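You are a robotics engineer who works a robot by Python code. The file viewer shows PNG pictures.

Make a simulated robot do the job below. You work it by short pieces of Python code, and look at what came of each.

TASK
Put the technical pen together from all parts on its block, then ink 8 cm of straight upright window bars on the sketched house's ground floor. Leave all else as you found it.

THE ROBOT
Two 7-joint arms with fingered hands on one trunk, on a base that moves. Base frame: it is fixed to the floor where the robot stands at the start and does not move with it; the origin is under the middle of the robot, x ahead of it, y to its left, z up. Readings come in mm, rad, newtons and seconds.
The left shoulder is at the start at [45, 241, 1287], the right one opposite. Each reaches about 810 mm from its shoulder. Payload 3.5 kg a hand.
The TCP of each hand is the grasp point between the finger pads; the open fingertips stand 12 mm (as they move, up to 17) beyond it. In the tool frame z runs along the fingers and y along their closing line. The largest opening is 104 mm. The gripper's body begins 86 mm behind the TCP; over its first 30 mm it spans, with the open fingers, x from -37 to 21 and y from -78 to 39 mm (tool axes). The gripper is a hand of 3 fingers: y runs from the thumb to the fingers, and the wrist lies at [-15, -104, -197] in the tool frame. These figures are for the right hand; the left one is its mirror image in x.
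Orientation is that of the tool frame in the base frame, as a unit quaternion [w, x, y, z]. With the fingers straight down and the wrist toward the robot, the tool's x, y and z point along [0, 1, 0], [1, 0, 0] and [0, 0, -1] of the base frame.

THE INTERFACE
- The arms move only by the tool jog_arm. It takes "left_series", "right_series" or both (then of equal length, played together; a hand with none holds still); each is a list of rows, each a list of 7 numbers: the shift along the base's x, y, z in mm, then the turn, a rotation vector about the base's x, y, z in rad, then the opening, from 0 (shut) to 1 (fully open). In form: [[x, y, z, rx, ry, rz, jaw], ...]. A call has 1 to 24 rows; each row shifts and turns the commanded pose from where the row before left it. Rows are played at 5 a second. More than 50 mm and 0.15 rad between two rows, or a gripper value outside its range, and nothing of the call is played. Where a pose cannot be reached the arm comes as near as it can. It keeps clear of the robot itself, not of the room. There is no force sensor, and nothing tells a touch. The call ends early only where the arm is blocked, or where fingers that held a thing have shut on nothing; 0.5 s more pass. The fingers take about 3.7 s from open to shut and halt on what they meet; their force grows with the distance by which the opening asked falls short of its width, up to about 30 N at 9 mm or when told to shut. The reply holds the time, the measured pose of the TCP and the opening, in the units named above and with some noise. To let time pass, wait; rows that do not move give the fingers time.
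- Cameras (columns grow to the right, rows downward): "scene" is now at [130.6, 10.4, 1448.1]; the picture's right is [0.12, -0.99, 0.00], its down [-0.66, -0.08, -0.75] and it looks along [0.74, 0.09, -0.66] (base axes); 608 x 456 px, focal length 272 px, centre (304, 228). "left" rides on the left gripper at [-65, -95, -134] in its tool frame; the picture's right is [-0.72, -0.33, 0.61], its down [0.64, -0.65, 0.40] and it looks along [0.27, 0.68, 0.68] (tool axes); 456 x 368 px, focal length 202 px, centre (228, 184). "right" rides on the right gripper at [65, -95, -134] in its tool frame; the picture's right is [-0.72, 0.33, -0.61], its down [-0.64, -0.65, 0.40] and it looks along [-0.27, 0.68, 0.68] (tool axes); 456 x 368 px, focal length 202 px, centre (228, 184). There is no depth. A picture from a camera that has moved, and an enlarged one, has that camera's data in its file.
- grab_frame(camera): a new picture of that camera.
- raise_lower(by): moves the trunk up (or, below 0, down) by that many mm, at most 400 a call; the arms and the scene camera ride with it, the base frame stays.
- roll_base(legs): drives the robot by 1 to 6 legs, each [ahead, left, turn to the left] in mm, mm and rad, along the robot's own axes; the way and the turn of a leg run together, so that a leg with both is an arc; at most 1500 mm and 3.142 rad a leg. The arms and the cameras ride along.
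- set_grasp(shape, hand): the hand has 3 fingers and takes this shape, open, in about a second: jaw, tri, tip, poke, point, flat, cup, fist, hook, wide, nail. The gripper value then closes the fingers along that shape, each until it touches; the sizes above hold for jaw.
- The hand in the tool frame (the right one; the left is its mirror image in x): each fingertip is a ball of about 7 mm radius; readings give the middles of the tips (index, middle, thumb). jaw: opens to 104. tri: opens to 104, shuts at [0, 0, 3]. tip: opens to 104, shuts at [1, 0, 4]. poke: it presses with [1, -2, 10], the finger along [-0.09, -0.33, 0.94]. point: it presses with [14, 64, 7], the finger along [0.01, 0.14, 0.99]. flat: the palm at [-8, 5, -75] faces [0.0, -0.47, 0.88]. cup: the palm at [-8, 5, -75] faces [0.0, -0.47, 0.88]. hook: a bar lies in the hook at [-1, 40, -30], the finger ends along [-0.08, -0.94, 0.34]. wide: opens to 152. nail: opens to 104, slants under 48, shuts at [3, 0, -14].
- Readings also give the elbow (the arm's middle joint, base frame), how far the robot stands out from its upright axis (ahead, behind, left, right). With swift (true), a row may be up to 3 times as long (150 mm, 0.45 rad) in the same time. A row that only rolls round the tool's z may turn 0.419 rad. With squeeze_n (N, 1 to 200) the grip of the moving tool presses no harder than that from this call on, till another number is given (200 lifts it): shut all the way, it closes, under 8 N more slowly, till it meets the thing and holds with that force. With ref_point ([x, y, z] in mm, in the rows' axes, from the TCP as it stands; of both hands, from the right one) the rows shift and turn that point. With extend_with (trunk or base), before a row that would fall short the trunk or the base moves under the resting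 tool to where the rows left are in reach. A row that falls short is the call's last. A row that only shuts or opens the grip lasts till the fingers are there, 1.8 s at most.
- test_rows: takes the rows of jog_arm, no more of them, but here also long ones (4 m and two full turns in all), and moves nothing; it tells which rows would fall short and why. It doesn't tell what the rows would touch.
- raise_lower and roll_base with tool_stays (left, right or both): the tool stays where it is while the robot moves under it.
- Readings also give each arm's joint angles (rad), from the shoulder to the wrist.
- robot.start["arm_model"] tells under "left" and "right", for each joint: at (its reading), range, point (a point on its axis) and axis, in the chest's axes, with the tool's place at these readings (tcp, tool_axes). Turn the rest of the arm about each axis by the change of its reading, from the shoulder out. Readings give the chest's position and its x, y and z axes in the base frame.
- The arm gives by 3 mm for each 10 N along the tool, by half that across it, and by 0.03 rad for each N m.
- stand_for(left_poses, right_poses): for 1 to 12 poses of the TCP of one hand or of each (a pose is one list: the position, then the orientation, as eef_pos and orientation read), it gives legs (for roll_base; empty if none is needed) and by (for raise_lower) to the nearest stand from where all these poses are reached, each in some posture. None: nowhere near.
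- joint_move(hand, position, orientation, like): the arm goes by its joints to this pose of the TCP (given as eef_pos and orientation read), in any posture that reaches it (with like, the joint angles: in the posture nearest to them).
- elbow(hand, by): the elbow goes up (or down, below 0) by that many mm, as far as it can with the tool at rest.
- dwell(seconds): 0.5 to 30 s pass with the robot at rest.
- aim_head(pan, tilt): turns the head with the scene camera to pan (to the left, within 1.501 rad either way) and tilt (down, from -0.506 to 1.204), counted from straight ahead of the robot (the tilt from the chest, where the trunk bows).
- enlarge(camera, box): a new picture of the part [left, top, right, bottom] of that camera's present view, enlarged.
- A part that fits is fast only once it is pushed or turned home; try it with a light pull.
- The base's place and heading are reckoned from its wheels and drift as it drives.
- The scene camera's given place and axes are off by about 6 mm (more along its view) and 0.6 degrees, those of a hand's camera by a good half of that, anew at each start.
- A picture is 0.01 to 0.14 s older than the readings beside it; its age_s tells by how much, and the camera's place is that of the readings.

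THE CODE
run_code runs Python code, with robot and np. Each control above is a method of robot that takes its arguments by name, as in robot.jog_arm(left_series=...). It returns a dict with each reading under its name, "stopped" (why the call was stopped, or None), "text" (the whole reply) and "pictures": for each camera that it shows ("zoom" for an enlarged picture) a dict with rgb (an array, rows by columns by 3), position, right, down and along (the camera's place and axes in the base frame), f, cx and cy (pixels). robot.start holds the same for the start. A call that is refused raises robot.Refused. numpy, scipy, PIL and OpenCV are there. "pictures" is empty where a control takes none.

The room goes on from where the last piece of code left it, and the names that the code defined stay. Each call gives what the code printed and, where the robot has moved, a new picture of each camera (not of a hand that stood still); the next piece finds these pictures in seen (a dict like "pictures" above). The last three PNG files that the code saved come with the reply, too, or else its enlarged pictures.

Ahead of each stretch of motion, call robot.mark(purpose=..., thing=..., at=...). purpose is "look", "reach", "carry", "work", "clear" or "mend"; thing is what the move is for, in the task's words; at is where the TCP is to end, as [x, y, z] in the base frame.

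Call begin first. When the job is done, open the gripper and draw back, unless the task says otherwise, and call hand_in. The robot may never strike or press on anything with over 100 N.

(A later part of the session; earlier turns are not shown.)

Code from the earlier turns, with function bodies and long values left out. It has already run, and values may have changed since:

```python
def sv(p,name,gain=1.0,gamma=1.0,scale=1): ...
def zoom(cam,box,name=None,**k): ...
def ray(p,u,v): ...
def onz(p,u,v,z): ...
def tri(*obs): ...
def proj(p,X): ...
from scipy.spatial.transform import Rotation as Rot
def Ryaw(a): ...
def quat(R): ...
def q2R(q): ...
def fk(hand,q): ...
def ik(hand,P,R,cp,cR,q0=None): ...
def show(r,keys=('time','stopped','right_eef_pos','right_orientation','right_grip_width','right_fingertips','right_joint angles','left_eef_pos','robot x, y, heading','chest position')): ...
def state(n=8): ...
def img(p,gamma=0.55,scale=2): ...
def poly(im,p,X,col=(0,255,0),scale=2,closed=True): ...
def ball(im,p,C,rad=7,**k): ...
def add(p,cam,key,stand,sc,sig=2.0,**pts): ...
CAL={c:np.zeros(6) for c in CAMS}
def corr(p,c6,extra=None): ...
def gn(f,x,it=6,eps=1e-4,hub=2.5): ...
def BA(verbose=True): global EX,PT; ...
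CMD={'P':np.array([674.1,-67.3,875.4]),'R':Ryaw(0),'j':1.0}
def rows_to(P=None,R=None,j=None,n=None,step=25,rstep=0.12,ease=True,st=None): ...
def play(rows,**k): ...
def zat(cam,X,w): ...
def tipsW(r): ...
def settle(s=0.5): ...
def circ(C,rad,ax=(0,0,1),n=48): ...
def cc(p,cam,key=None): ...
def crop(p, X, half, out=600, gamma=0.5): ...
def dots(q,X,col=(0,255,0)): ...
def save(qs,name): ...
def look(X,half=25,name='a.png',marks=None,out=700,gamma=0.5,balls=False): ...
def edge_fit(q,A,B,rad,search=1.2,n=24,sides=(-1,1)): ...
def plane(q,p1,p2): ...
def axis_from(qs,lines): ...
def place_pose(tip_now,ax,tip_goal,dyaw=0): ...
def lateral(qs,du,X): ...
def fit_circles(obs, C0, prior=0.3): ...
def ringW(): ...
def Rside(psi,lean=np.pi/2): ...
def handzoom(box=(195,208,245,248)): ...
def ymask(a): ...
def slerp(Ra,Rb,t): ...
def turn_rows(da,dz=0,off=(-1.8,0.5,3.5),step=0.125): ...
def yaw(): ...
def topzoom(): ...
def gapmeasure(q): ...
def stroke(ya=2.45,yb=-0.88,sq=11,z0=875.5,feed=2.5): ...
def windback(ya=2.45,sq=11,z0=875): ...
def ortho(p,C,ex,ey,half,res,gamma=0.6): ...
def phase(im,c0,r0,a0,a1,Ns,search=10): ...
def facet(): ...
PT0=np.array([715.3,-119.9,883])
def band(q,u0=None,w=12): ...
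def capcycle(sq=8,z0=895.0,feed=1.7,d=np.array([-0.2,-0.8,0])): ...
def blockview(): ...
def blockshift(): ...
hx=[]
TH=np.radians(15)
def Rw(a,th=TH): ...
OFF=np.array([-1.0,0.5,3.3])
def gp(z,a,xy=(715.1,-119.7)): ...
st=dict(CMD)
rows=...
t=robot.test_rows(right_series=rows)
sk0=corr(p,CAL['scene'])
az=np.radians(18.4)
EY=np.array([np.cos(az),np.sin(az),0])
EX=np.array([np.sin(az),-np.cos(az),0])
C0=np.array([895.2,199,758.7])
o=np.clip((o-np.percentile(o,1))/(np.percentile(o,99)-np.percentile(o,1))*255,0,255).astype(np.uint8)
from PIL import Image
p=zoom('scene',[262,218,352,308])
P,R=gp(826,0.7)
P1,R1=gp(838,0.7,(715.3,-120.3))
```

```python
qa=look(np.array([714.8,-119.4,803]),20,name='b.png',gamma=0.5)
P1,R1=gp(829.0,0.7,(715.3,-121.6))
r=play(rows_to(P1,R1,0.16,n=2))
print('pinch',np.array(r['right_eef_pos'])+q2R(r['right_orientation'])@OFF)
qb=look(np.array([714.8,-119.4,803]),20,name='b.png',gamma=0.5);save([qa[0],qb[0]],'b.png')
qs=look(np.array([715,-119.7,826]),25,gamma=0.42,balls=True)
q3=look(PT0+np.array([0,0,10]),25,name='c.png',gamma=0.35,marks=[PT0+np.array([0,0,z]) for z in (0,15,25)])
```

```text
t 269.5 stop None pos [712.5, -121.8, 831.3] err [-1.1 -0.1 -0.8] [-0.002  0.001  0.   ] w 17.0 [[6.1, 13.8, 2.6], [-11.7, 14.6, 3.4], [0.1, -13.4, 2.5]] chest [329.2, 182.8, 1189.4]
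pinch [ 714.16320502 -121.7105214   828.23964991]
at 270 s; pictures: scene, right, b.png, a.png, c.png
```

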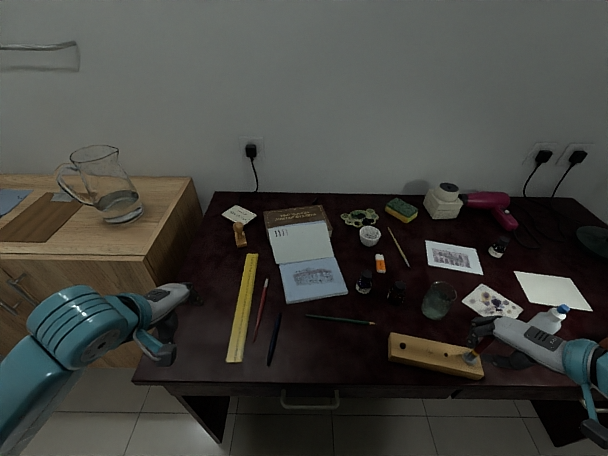

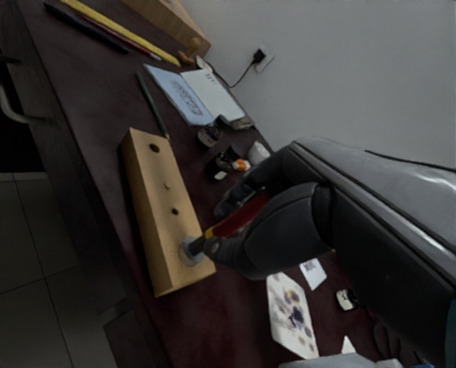

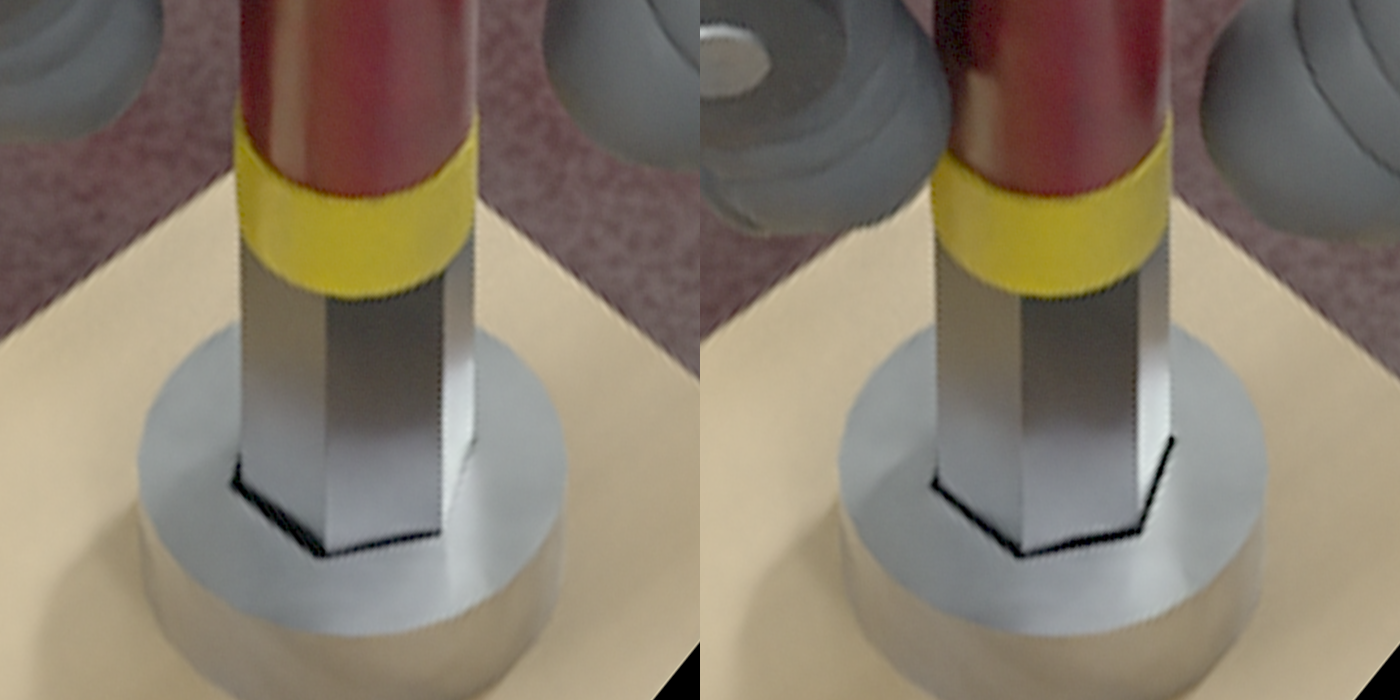

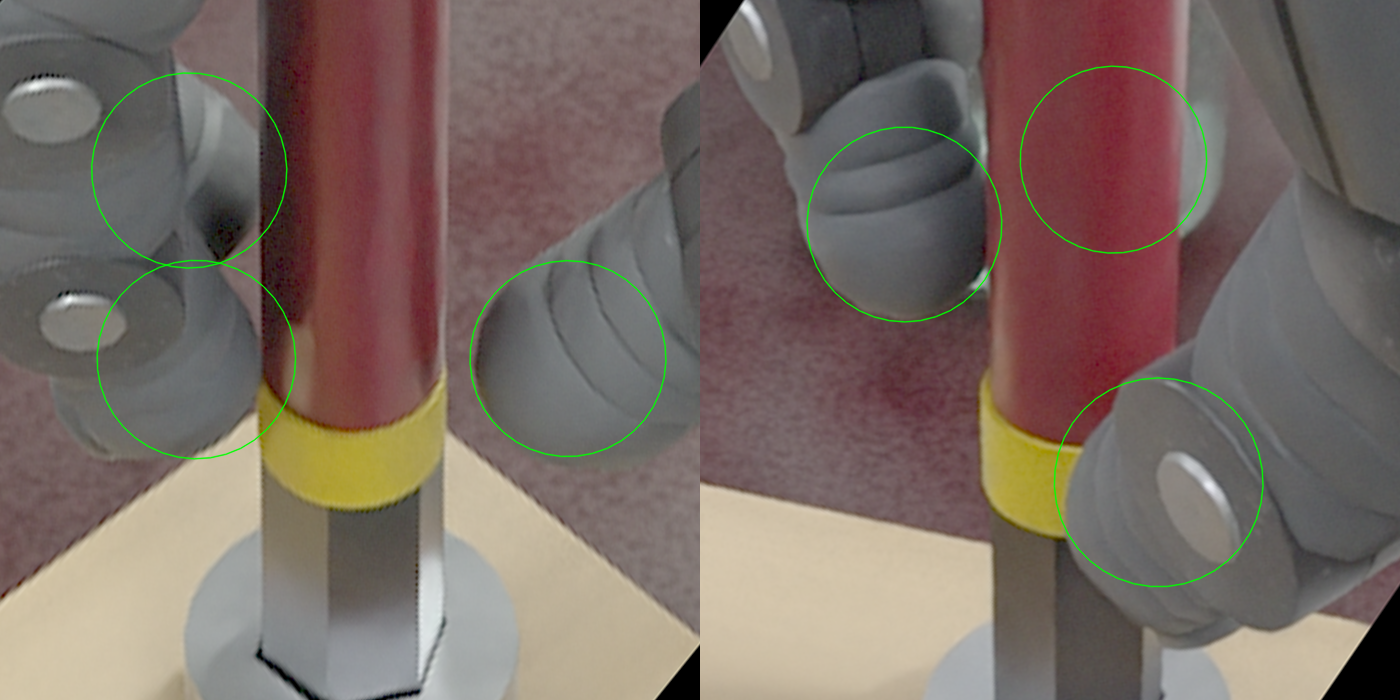

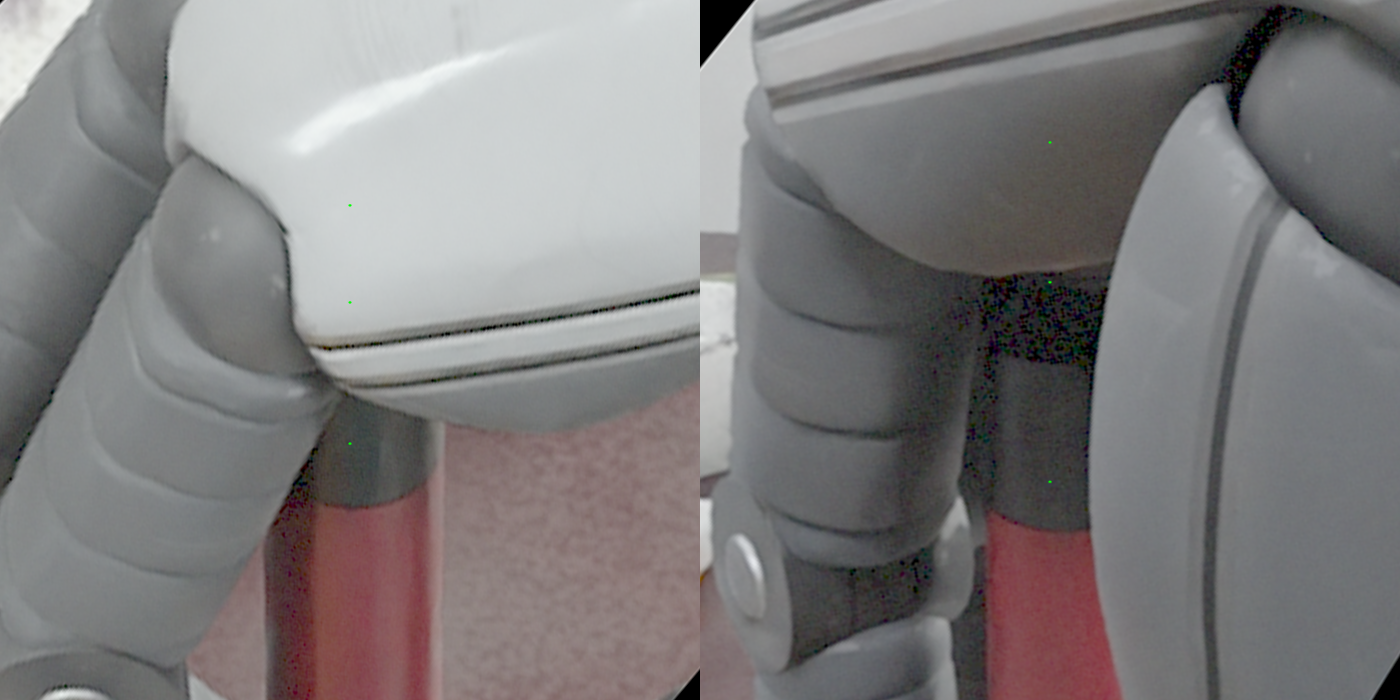

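```python
def ringv(q):
    a=q['clean'].astype(float);y=(a[:,:,0]+a[:,:,1])/2-a[:,:,2]
    pr=y[240:380,335:375].mean(1);hi=pr[:25].mean();lo=pr[-25:].mean()
    v=240+np.clip((pr-lo)/(hi-lo),0,1).sum()
    g=a.mean(2);pr=g[600:670,330:370].mean(1);e=600+np.argmax(np.abs(np.convolve(pr,[1,1,1,0,-1,-1,-1],'same'))[4:-4])+4
    return round(v,1),e
print(ringv(qa[0]),ringv(qb[0]))
P1,R1=gp(826.0,0.7,(715.9,-120.3))
r=play(rows_to(P1,R1,0.16,n=1))
print('pinch',np.array(r['right_eef_pos'])+q2R(r['right_orientation'])@OFF)
qc=look(np.array([714.8,-119.4,803]),20,name='b.png',gamma=0.5);save([qb[0],qc[0]],'b.png');print(ringv(qc[0]))
qs=look(np.array([715,-119.7,826]),25,gamma=0.42,balls=True)
q3=look(PT0+np.array([0,0,10]),25,name='c.png',gamma=0.35,marks=[PT0+np.array([0,0,z]) for z in (0,15,25)])
```

```text
(np.float64(296.8), np.int64(635)) (np.float64(296.0), np.int64(635))
t 270.2 stop None pos [713.6, -120.0, 827.9] err [-0.6  0.4 -1.2] [-0.002  0.001  0.   ] w 16.1 [[6.1, 14.5, 3.8], [-10.5, 15.2, 4.0], [0.2, -16.0, 3.1]] chest [329.3, 182.9, 1189.4]
pinch [ 715.26320502 -119.9105214   824.83964991]
(np.float64(295.5), np.int64(634))
at 270 s; pictures: scene, b.png, a.png, c.png
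```

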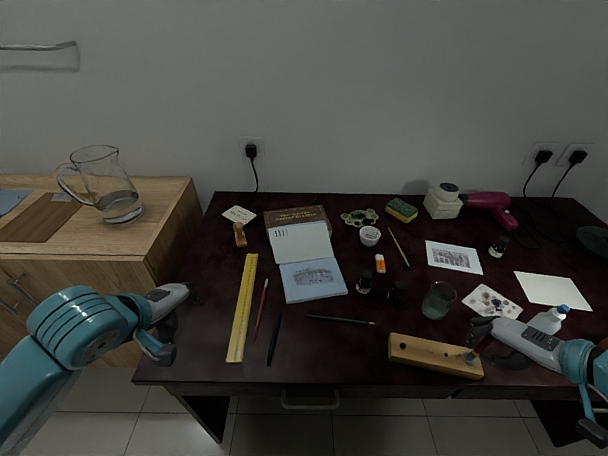

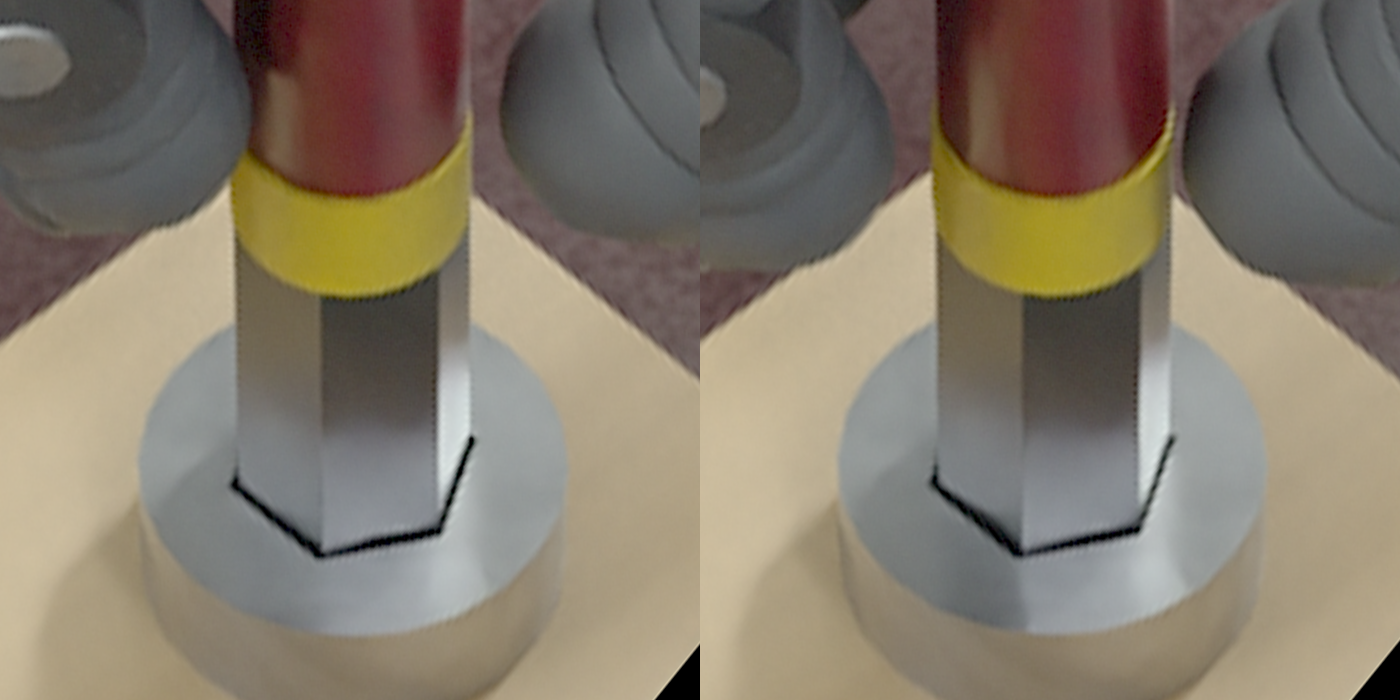

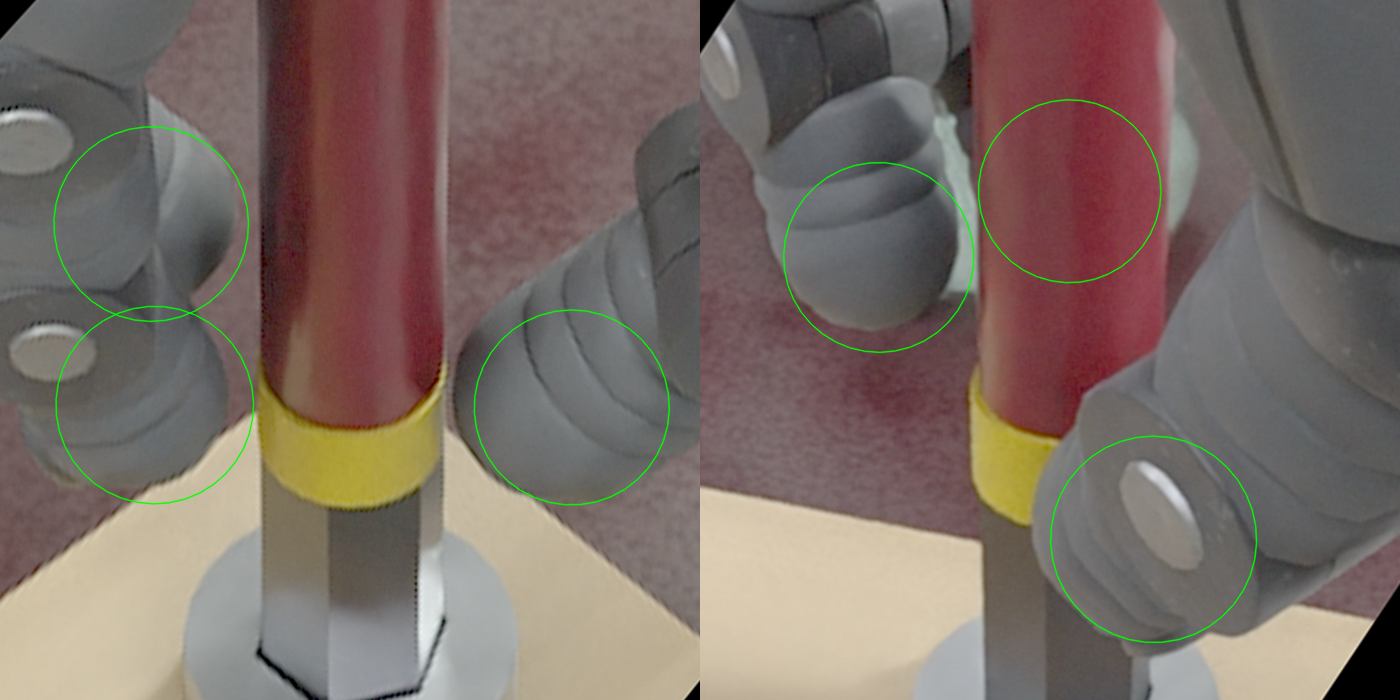

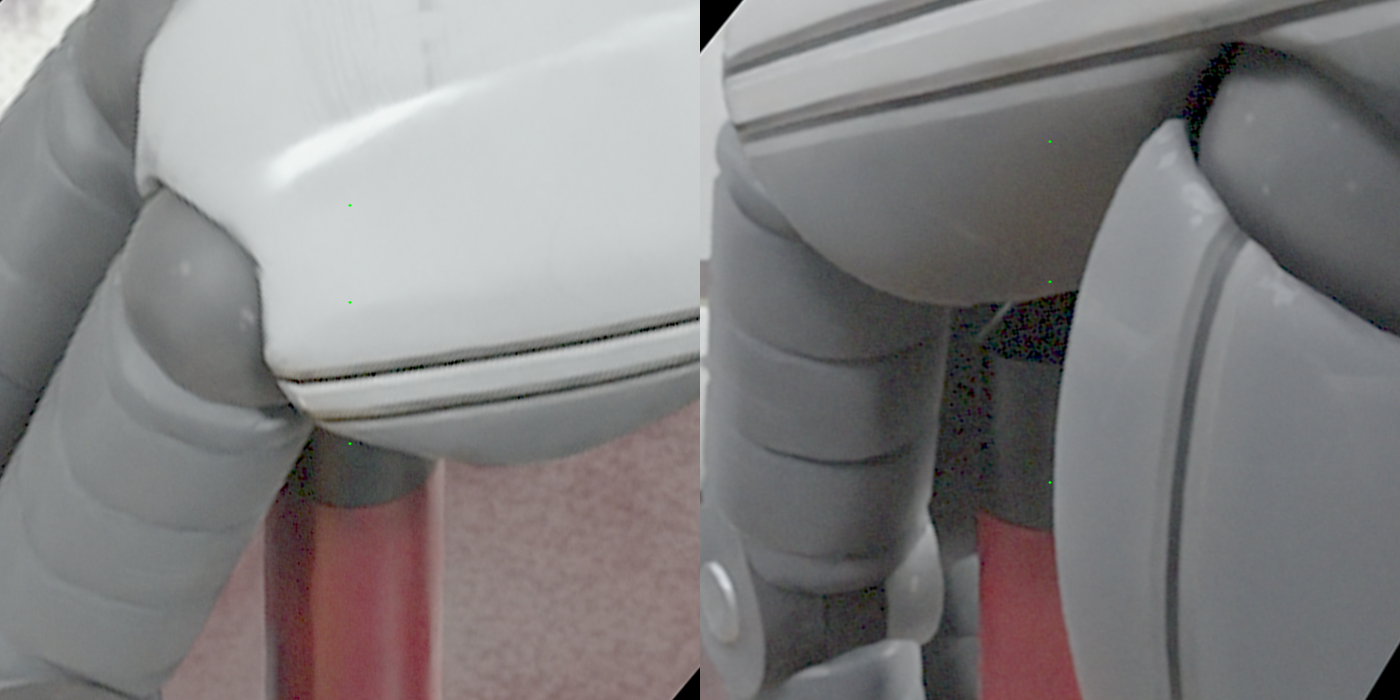

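```python
P1,R1=gp(824.0,0.7,(715.6,-120.7))
r=play(rows_to(P1,R1,0.16,n=1))
print('pinch',np.array(r['right_eef_pos'])+q2R(r['right_orientation'])@OFF)
qd=look(np.array([714.8,-119.4,803]),20,name='b.png',gamma=0.5);save([qc[0],qd[0]],'b.png');print(ringv(qd[0]))
q3=look(PT0+np.array([0,0,10]),25,name='c.png',gamma=0.35,marks=[PT0+np.array([0,0,z]) for z in (0,15,25)])
```

```text
t 271.0 stop None pos [712.1, -119.4, 825.9] err [-1.8  1.4 -1.2] [-0.005  0.    -0.   ] w 16.1 [[6.1, 14.5, 3.8], [-10.5, 15.2, 4.0], [0.2, -16.0, 3.1]] chest [329.2, 182.9, 1189.4]
pinch [ 713.76617896 -119.31915685  822.84102762]
(np.float64(296.4), np.int64(635))
at 271 s; pictures: scene, b.png, c.png
```

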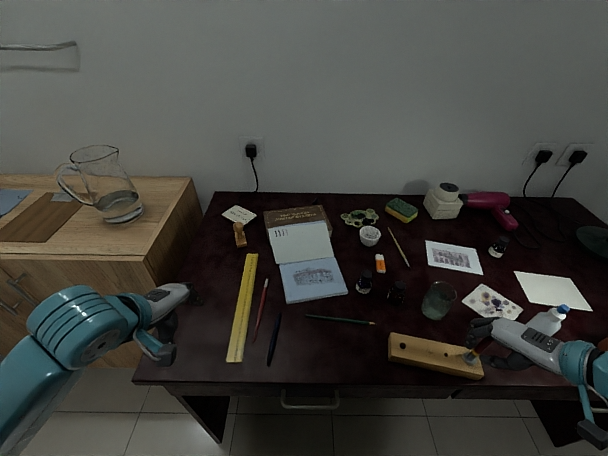

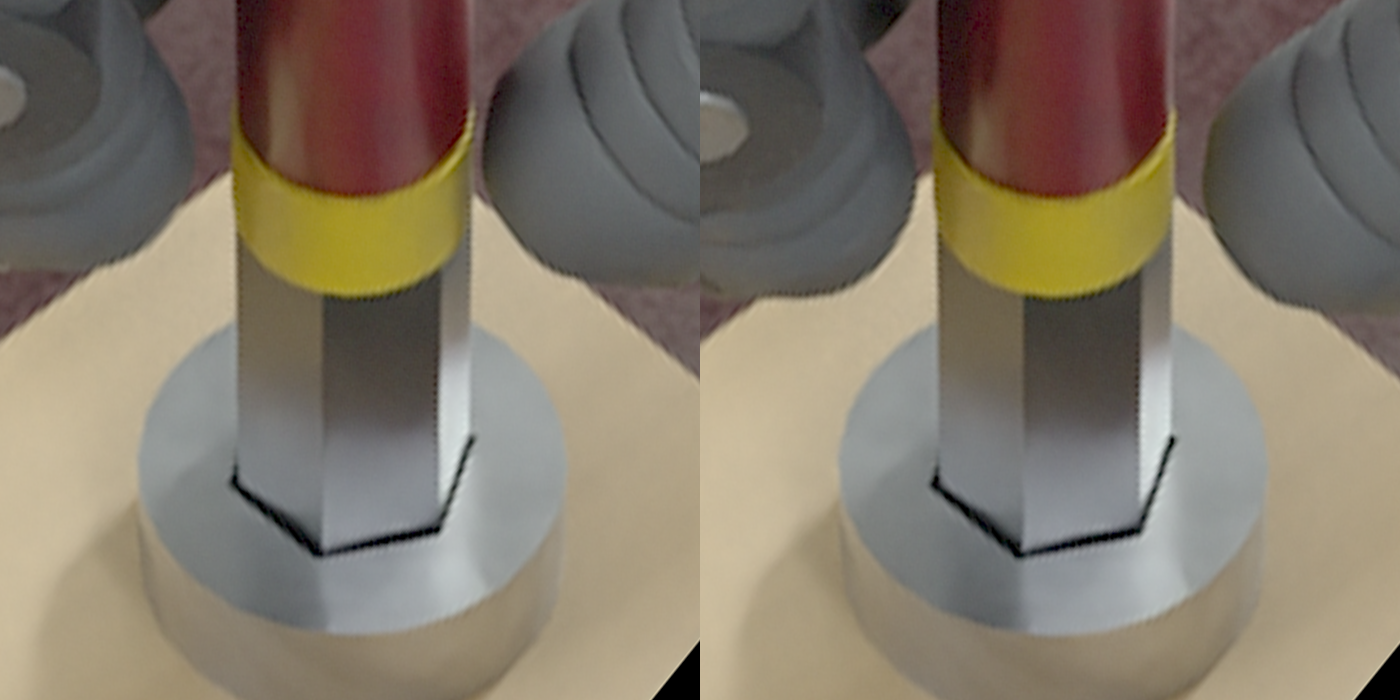

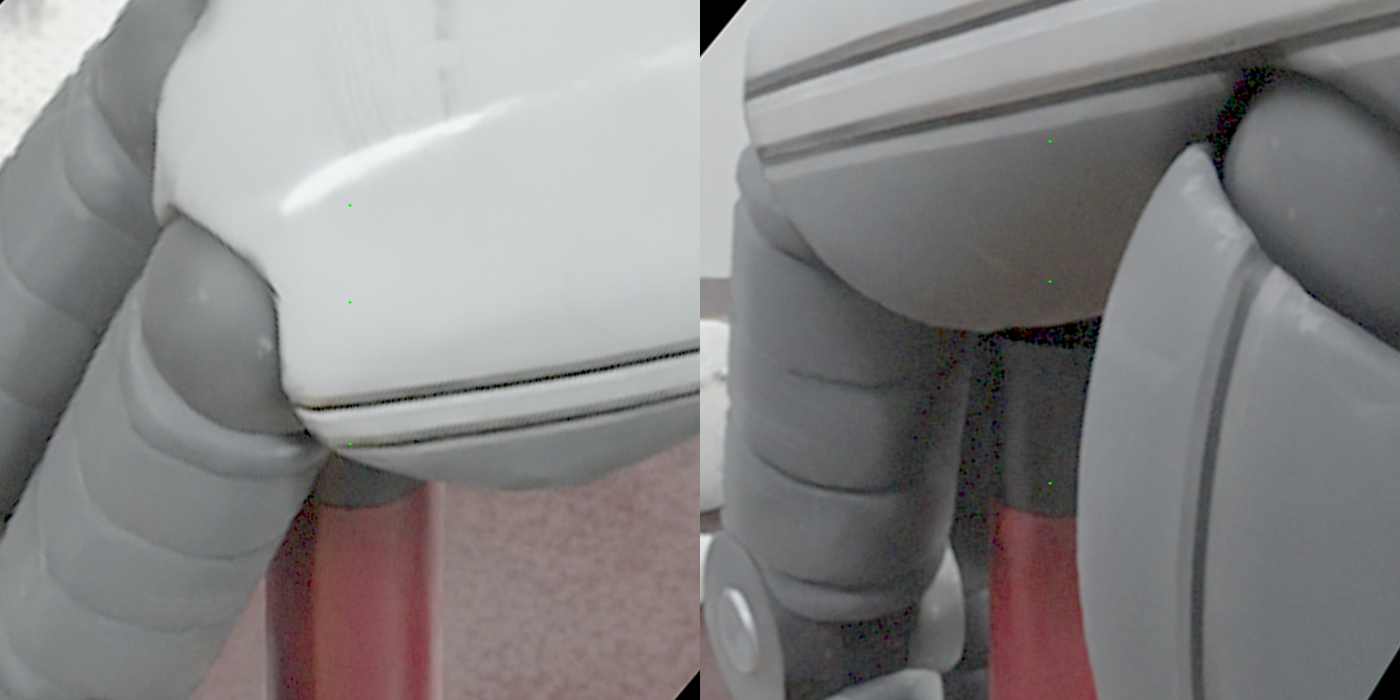

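```python
def gp(z,a,xy=(715.1,-119.7),th=TH):
    R=Rw(a,th);return np.r_[xy,z]-R@OFF,R
P1,R1=gp(832.0,0.7,(715.6,-120.5),np.radians(23))
robot.mark(purpose='reach',thing='technical pen, low on its barrel',at=[float(x) for x in P1])
r=play(rows_to(P1,R1,0.17,n=3))
print('pinch',np.array(r['right_eef_pos'])+q2R(r['right_orientation'])@OFF)
qe=look(np.array([714.8,-119.4,803]),20,name='b.png',gamma=0.5);save([qd[0],qe[0]],'b.png');print(ringv(qe[0]))
qs=look(np.array([715,-119.7,830]),25,gamma=0.42,balls=True)
q3=look(PT0+np.array([0,0,-5]),45,name='c.png',gamma=0.35,marks=[PT0+np.array([0,0,z]) for z in (0,15,25)])
```

```text
t 272.1 stop None pos [712.1, -120.7, 831.6] err [-1.5  0.2 -3.2] [-0.005 -0.005  0.006] w 17.2 [[6.1, 14.5, 3.8], [-10.5, 15.2, 4.0], [-0.6, -17.1, 2.8]] chest [329.3, 182.9, 1188.5]
pinch [ 714.0958517  -120.33969839  828.7668465 ]
(np.float64(290.2), np.int64(636))
at 272 s; pictures: scene, right, b.png, a.png, c.png
```

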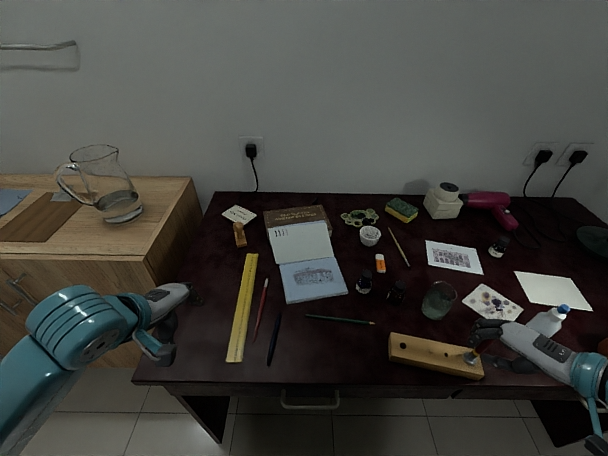

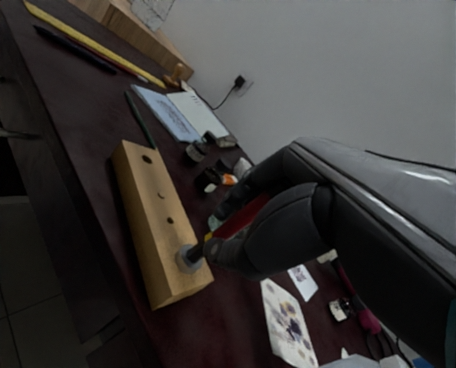

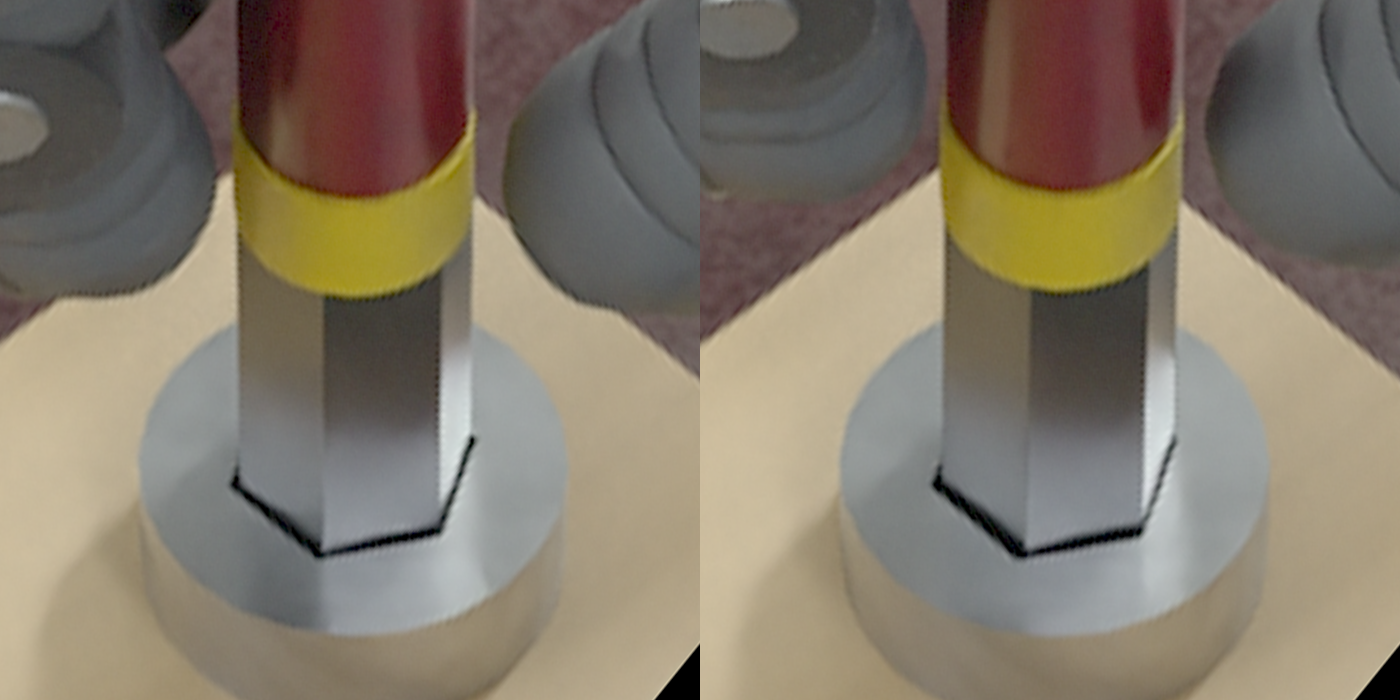

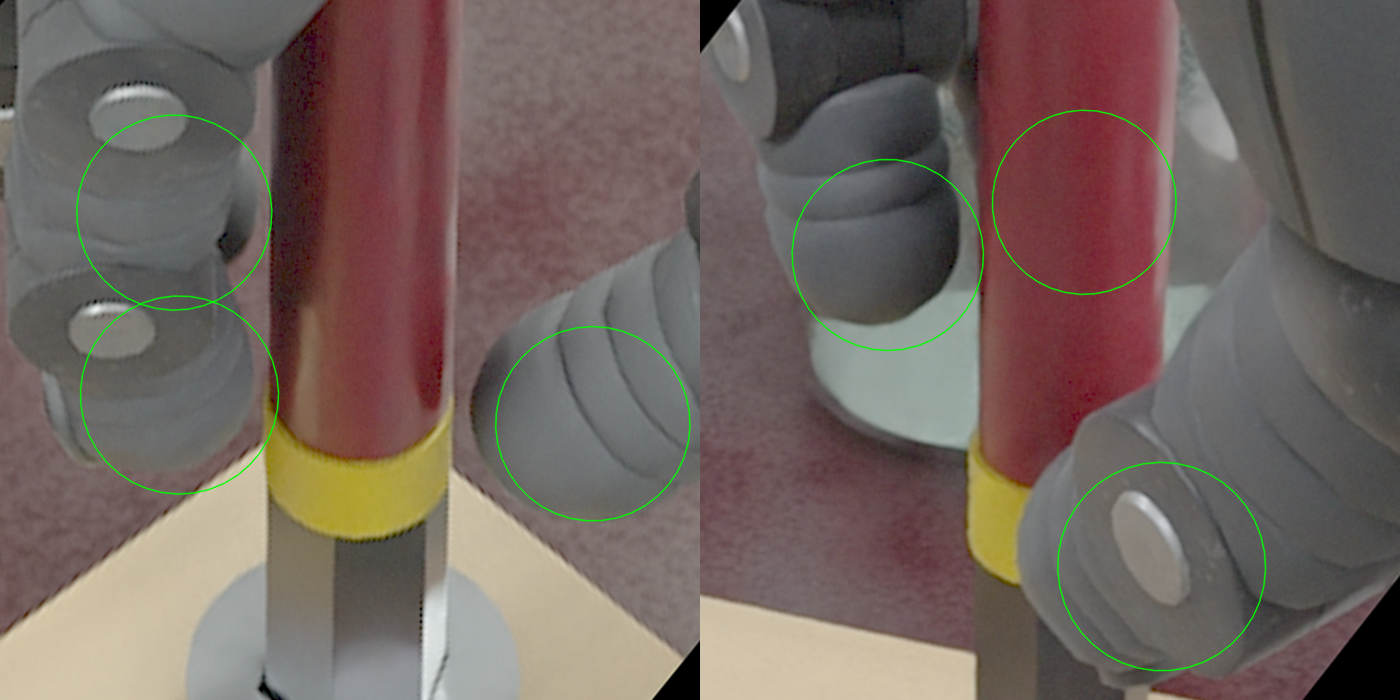

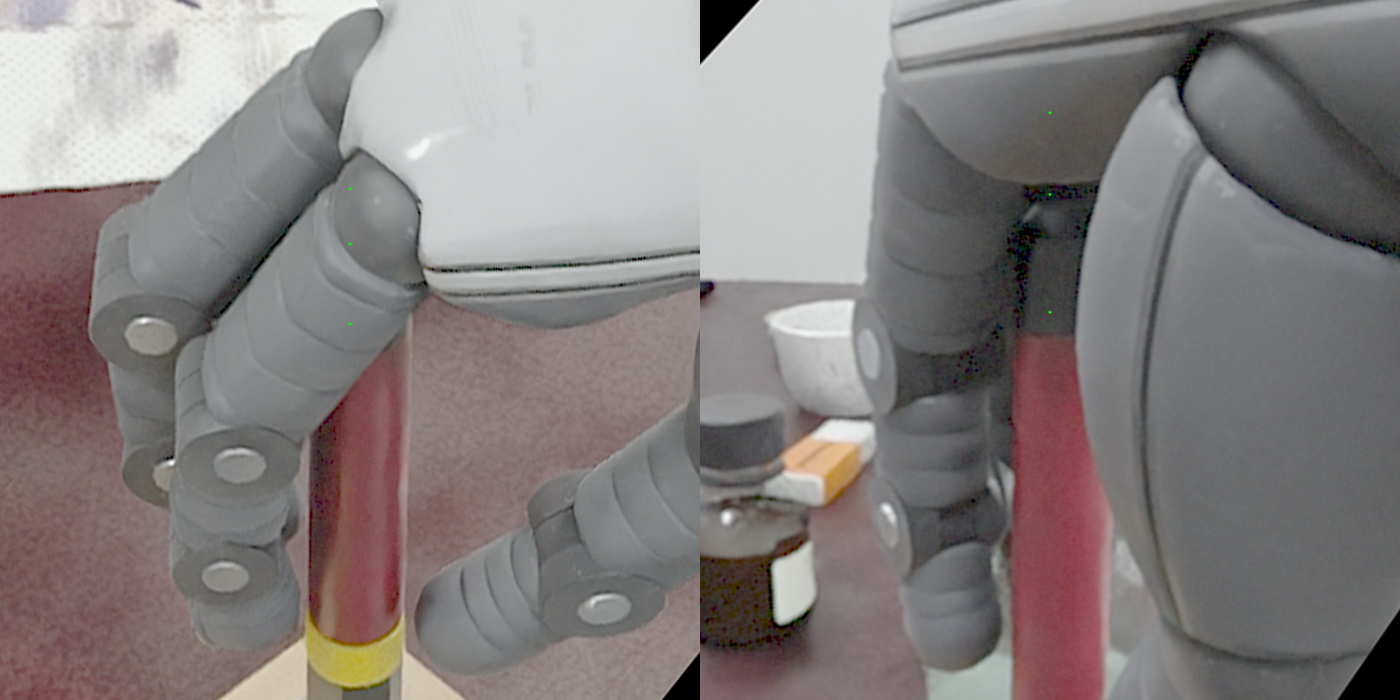

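```python
THG=np.radians(24)
P1,R1=gp(835.5,0.7,(716.2,-120.3),THG)
r=play(rows_to(P1,R1,0.14,n=2)+rows_to(j=0,n=1),squeeze_n=11)
print('pinch',np.array(r['right_eef_pos'])+q2R(r['right_orientation'])@OFF)
qf=look(np.array([714.8,-119.4,803]),20,name='b.png',gamma=0.5);save([qe[0],qf[0]],'b.png');print(ringv(qf[0]))
qs=look(np.array([715,-119.7,830]),25,gamma=0.42,balls=True)
q3=look(PT0+np.array([0,0,-5]),45,name='c.png',gamma=0.35,marks=[PT0+np.array([0,0,z]) for z in (0,15,25)])
```

```text
t 274.0 stop None pos [711.6, -121.2, 835.2] err [-2.6 -0.5 -3.1] [-0.008  0.006  0.008] w 5.1 [[6.6, 6.8, 2.7], [-11.7, 9.0, 4.3], [0.6, -10.1, 2.9]] chest [329.4, 182.8, 1188.5]
pinch [ 713.60085598 -120.81266291  832.37395235]
(np.float64(279.3), np.int64(634))
at 274 s; pictures: scene, right, b.png, a.png, c.png
```

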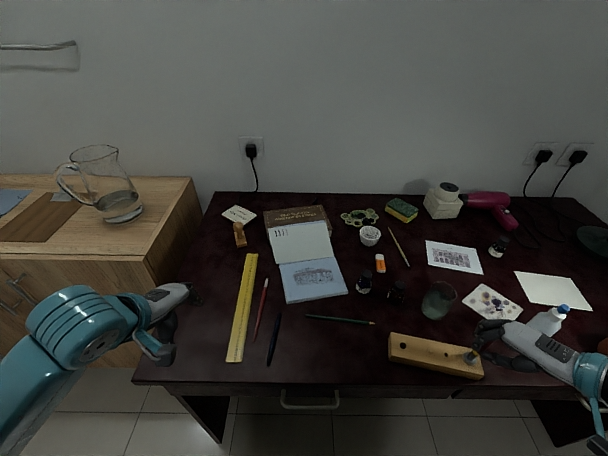

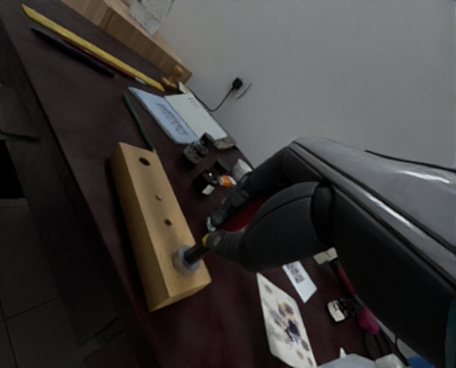

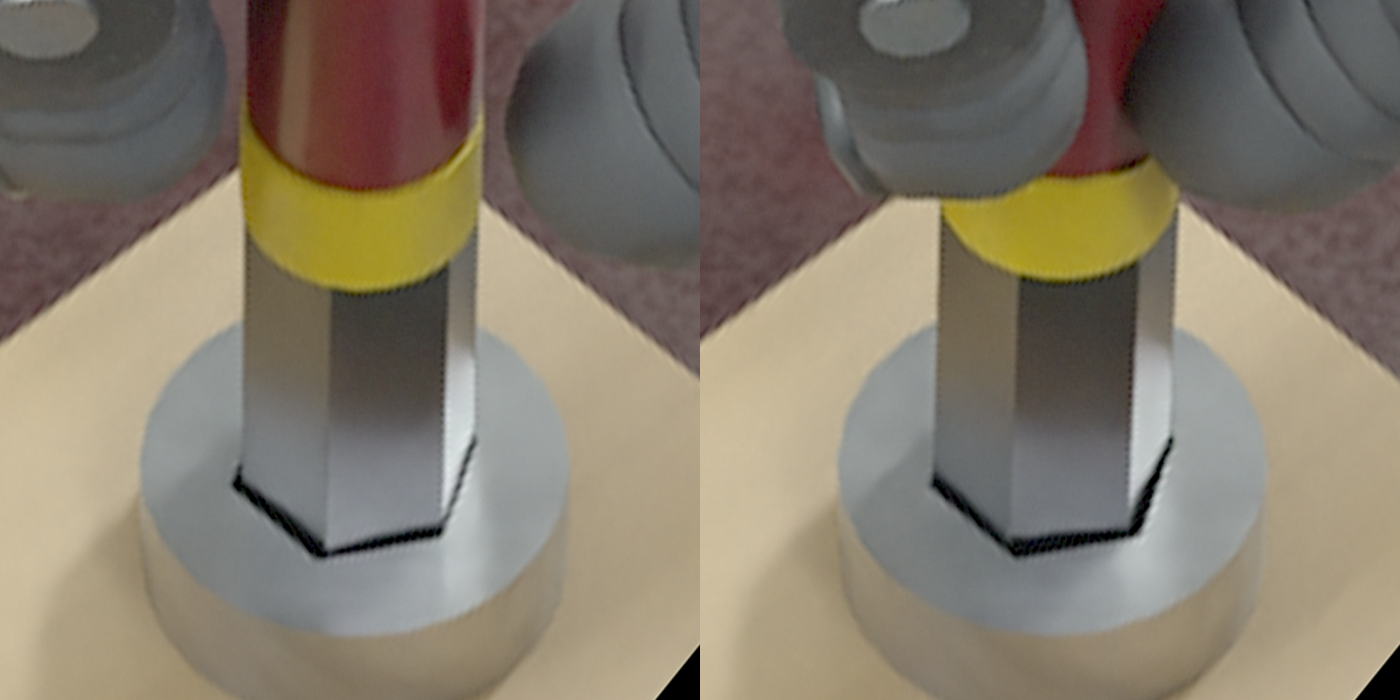

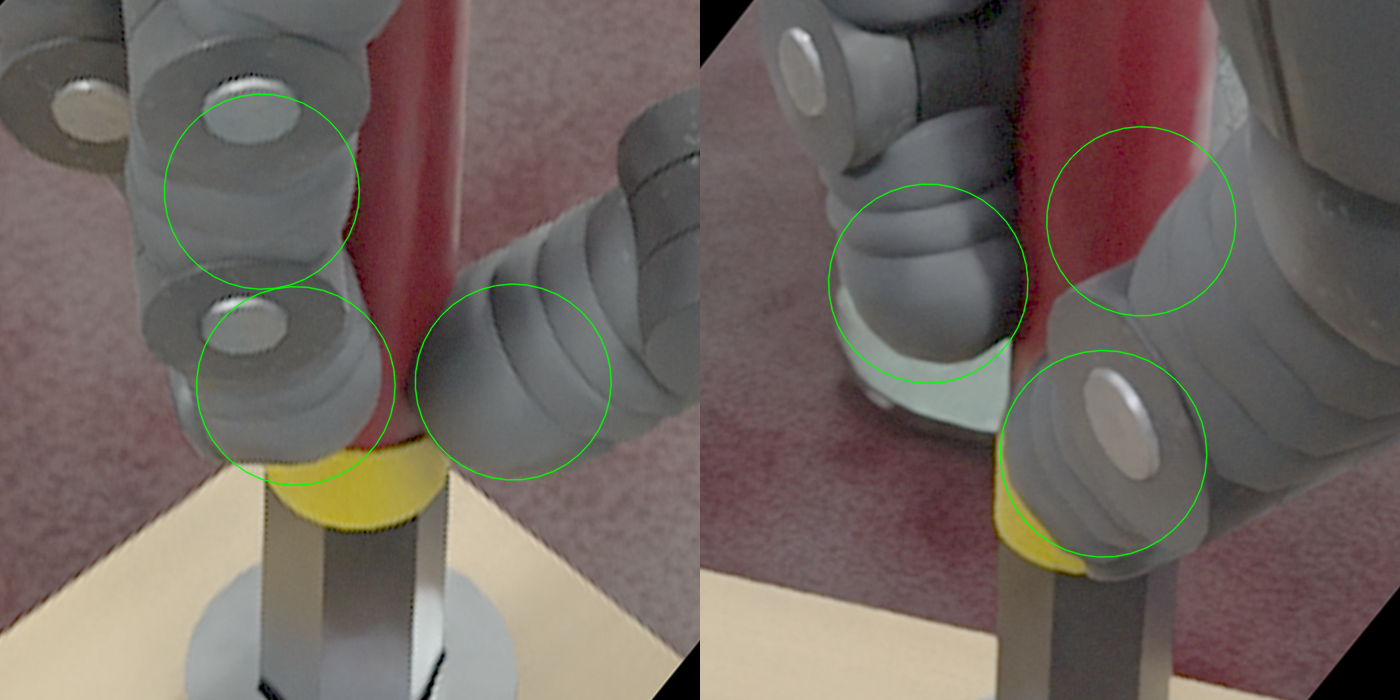

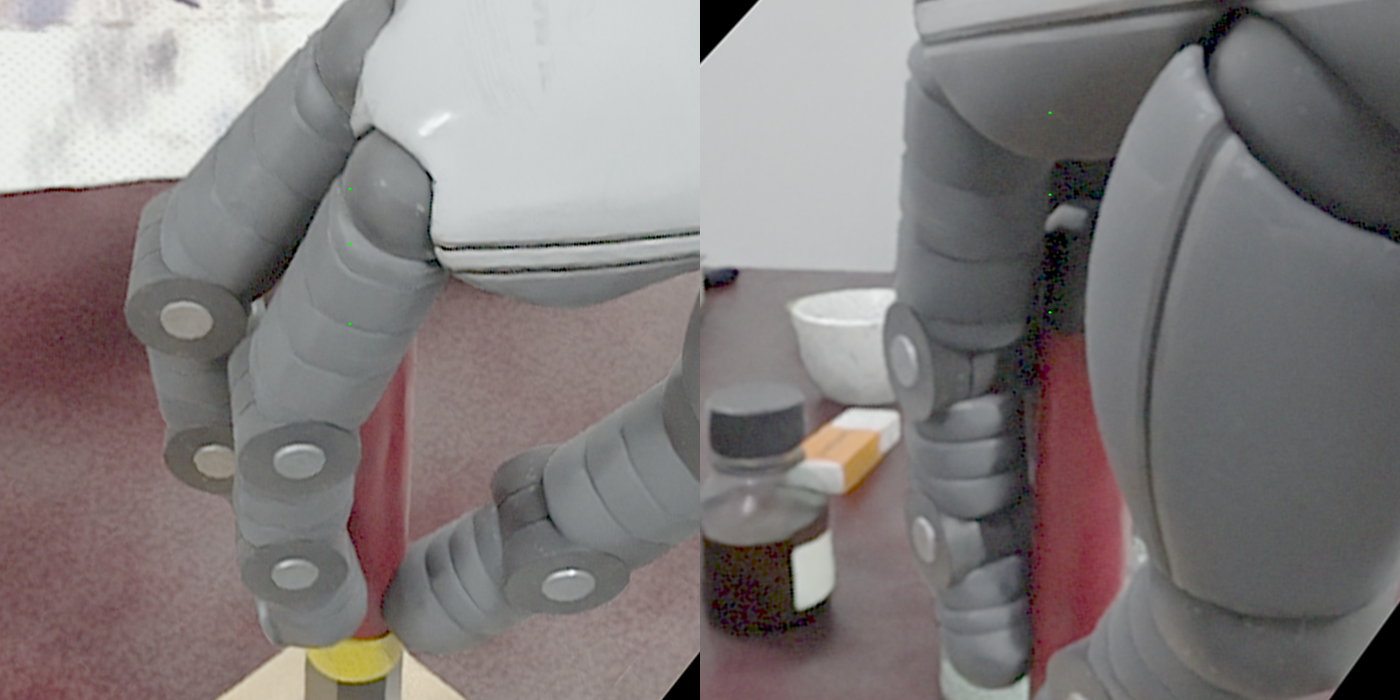

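```python
GRIP=dict(P=CMD['P'].copy(),R=CMD['R'].copy(),read=np.array(r['right_eef_pos']))
robot.mark(purpose='carry',thing='technical pen, from its block to the sketch',at=[876,255,850])
P1,R1=gp(845,0.7,(716.4,-120.3),np.radians(22.5))
r=play(rows_to(P1,R1,0,n=3))
print('pinch',np.array(r['right_eef_pos'])+q2R(r['right_orientation'])@OFF)
blockshift()
qs=look(np.array([715,-119.7,812]),32,gamma=0.42)
```

```text
t 275.3 stop None pos [713.6, -120.2, 846.6] err [-0.8  0.4 -1.3] [-0.002 -0.007  0.009] w 4.6 [[6.1, 5.8, 3.1], [-11.2, 10.1, 4.1], [1.5, -10.6, 3.2]] chest [329.5, 182.8, 1188.5]
pinch [ 715.58055158 -119.84075521  843.75599602]
block end shift [0.25 0.  ] 0.99
at 275 s; pictures: scene, right, a.png
```

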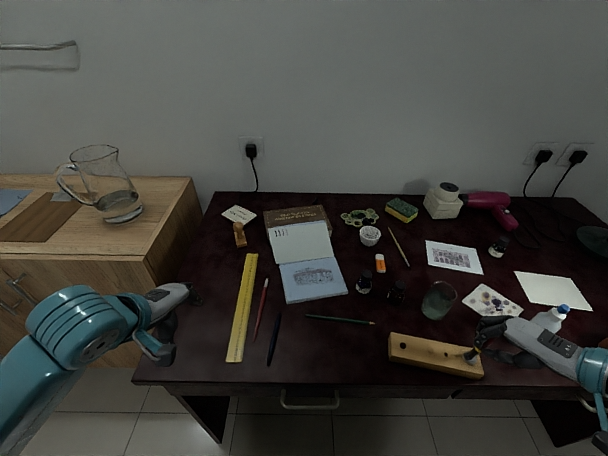

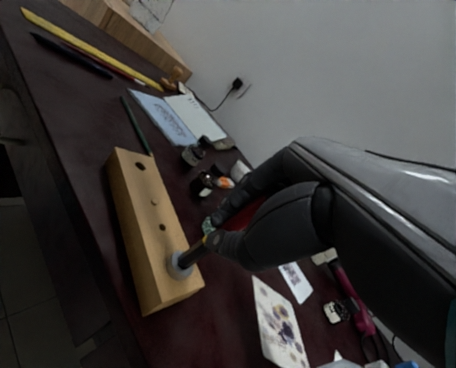

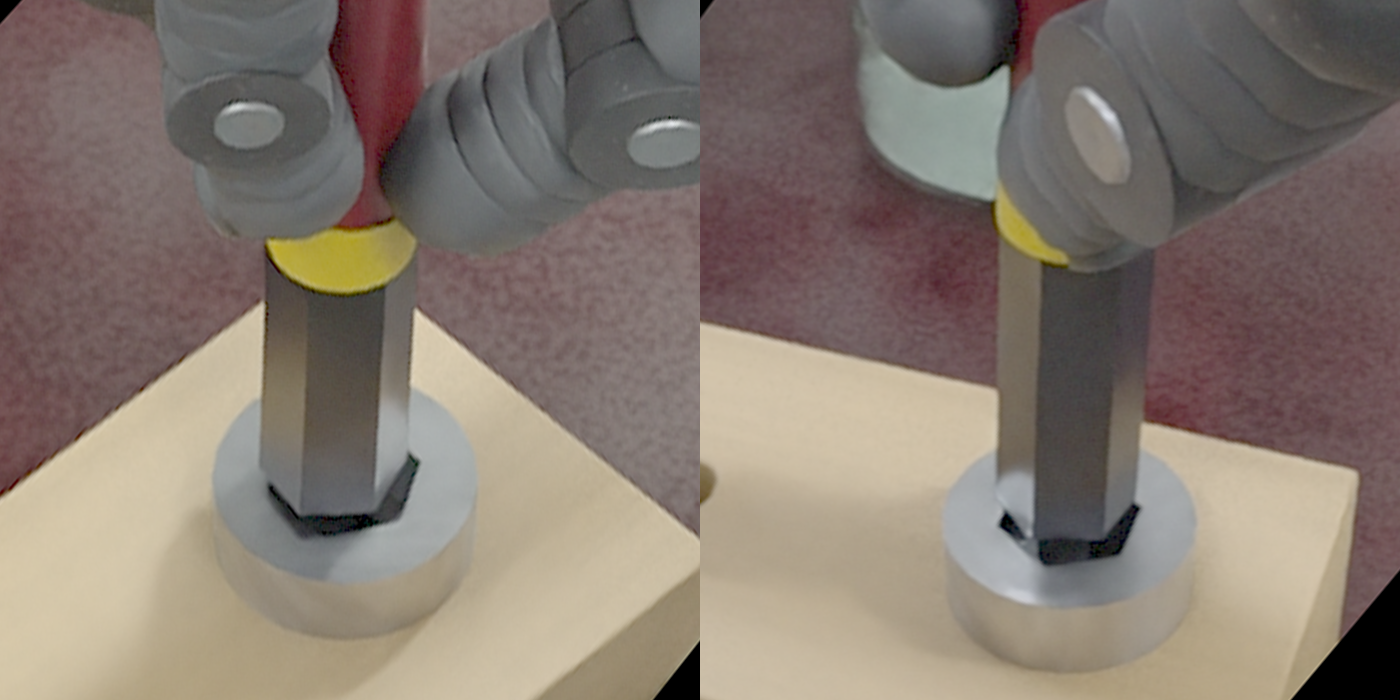

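```python
r=play(rows_to(CMD['P']+[-0.9,-0.8,6],n=1)+rows_to(CMD['P']+[0,0,36],n=3))
print('pinch',np.array(r['right_eef_pos'])+q2R(r['right_orientation'])@OFF)
qs=look(np.array([715,-119.7,828]),40,gamma=0.42)
q2=look(np.array([715,-119.7,803]),16,gamma=0.42,name='b.png')
```

```text
t 276.5 stop None pos [713.4, -118.9, 887.7] err [-0.1  2.5 -2.2] [-0.002  0.002  0.008] w 5.1 [[6.1, 5.8, 3.1], [-11.2, 10.1, 4.1], [1.5, -10.6, 3.2]] chest [329.3, 182.9, 1188.6]
pinch [ 715.3547768  -118.54247707  884.83800332]
at 276 s; pictures: scene, right, a.png, b.png
```

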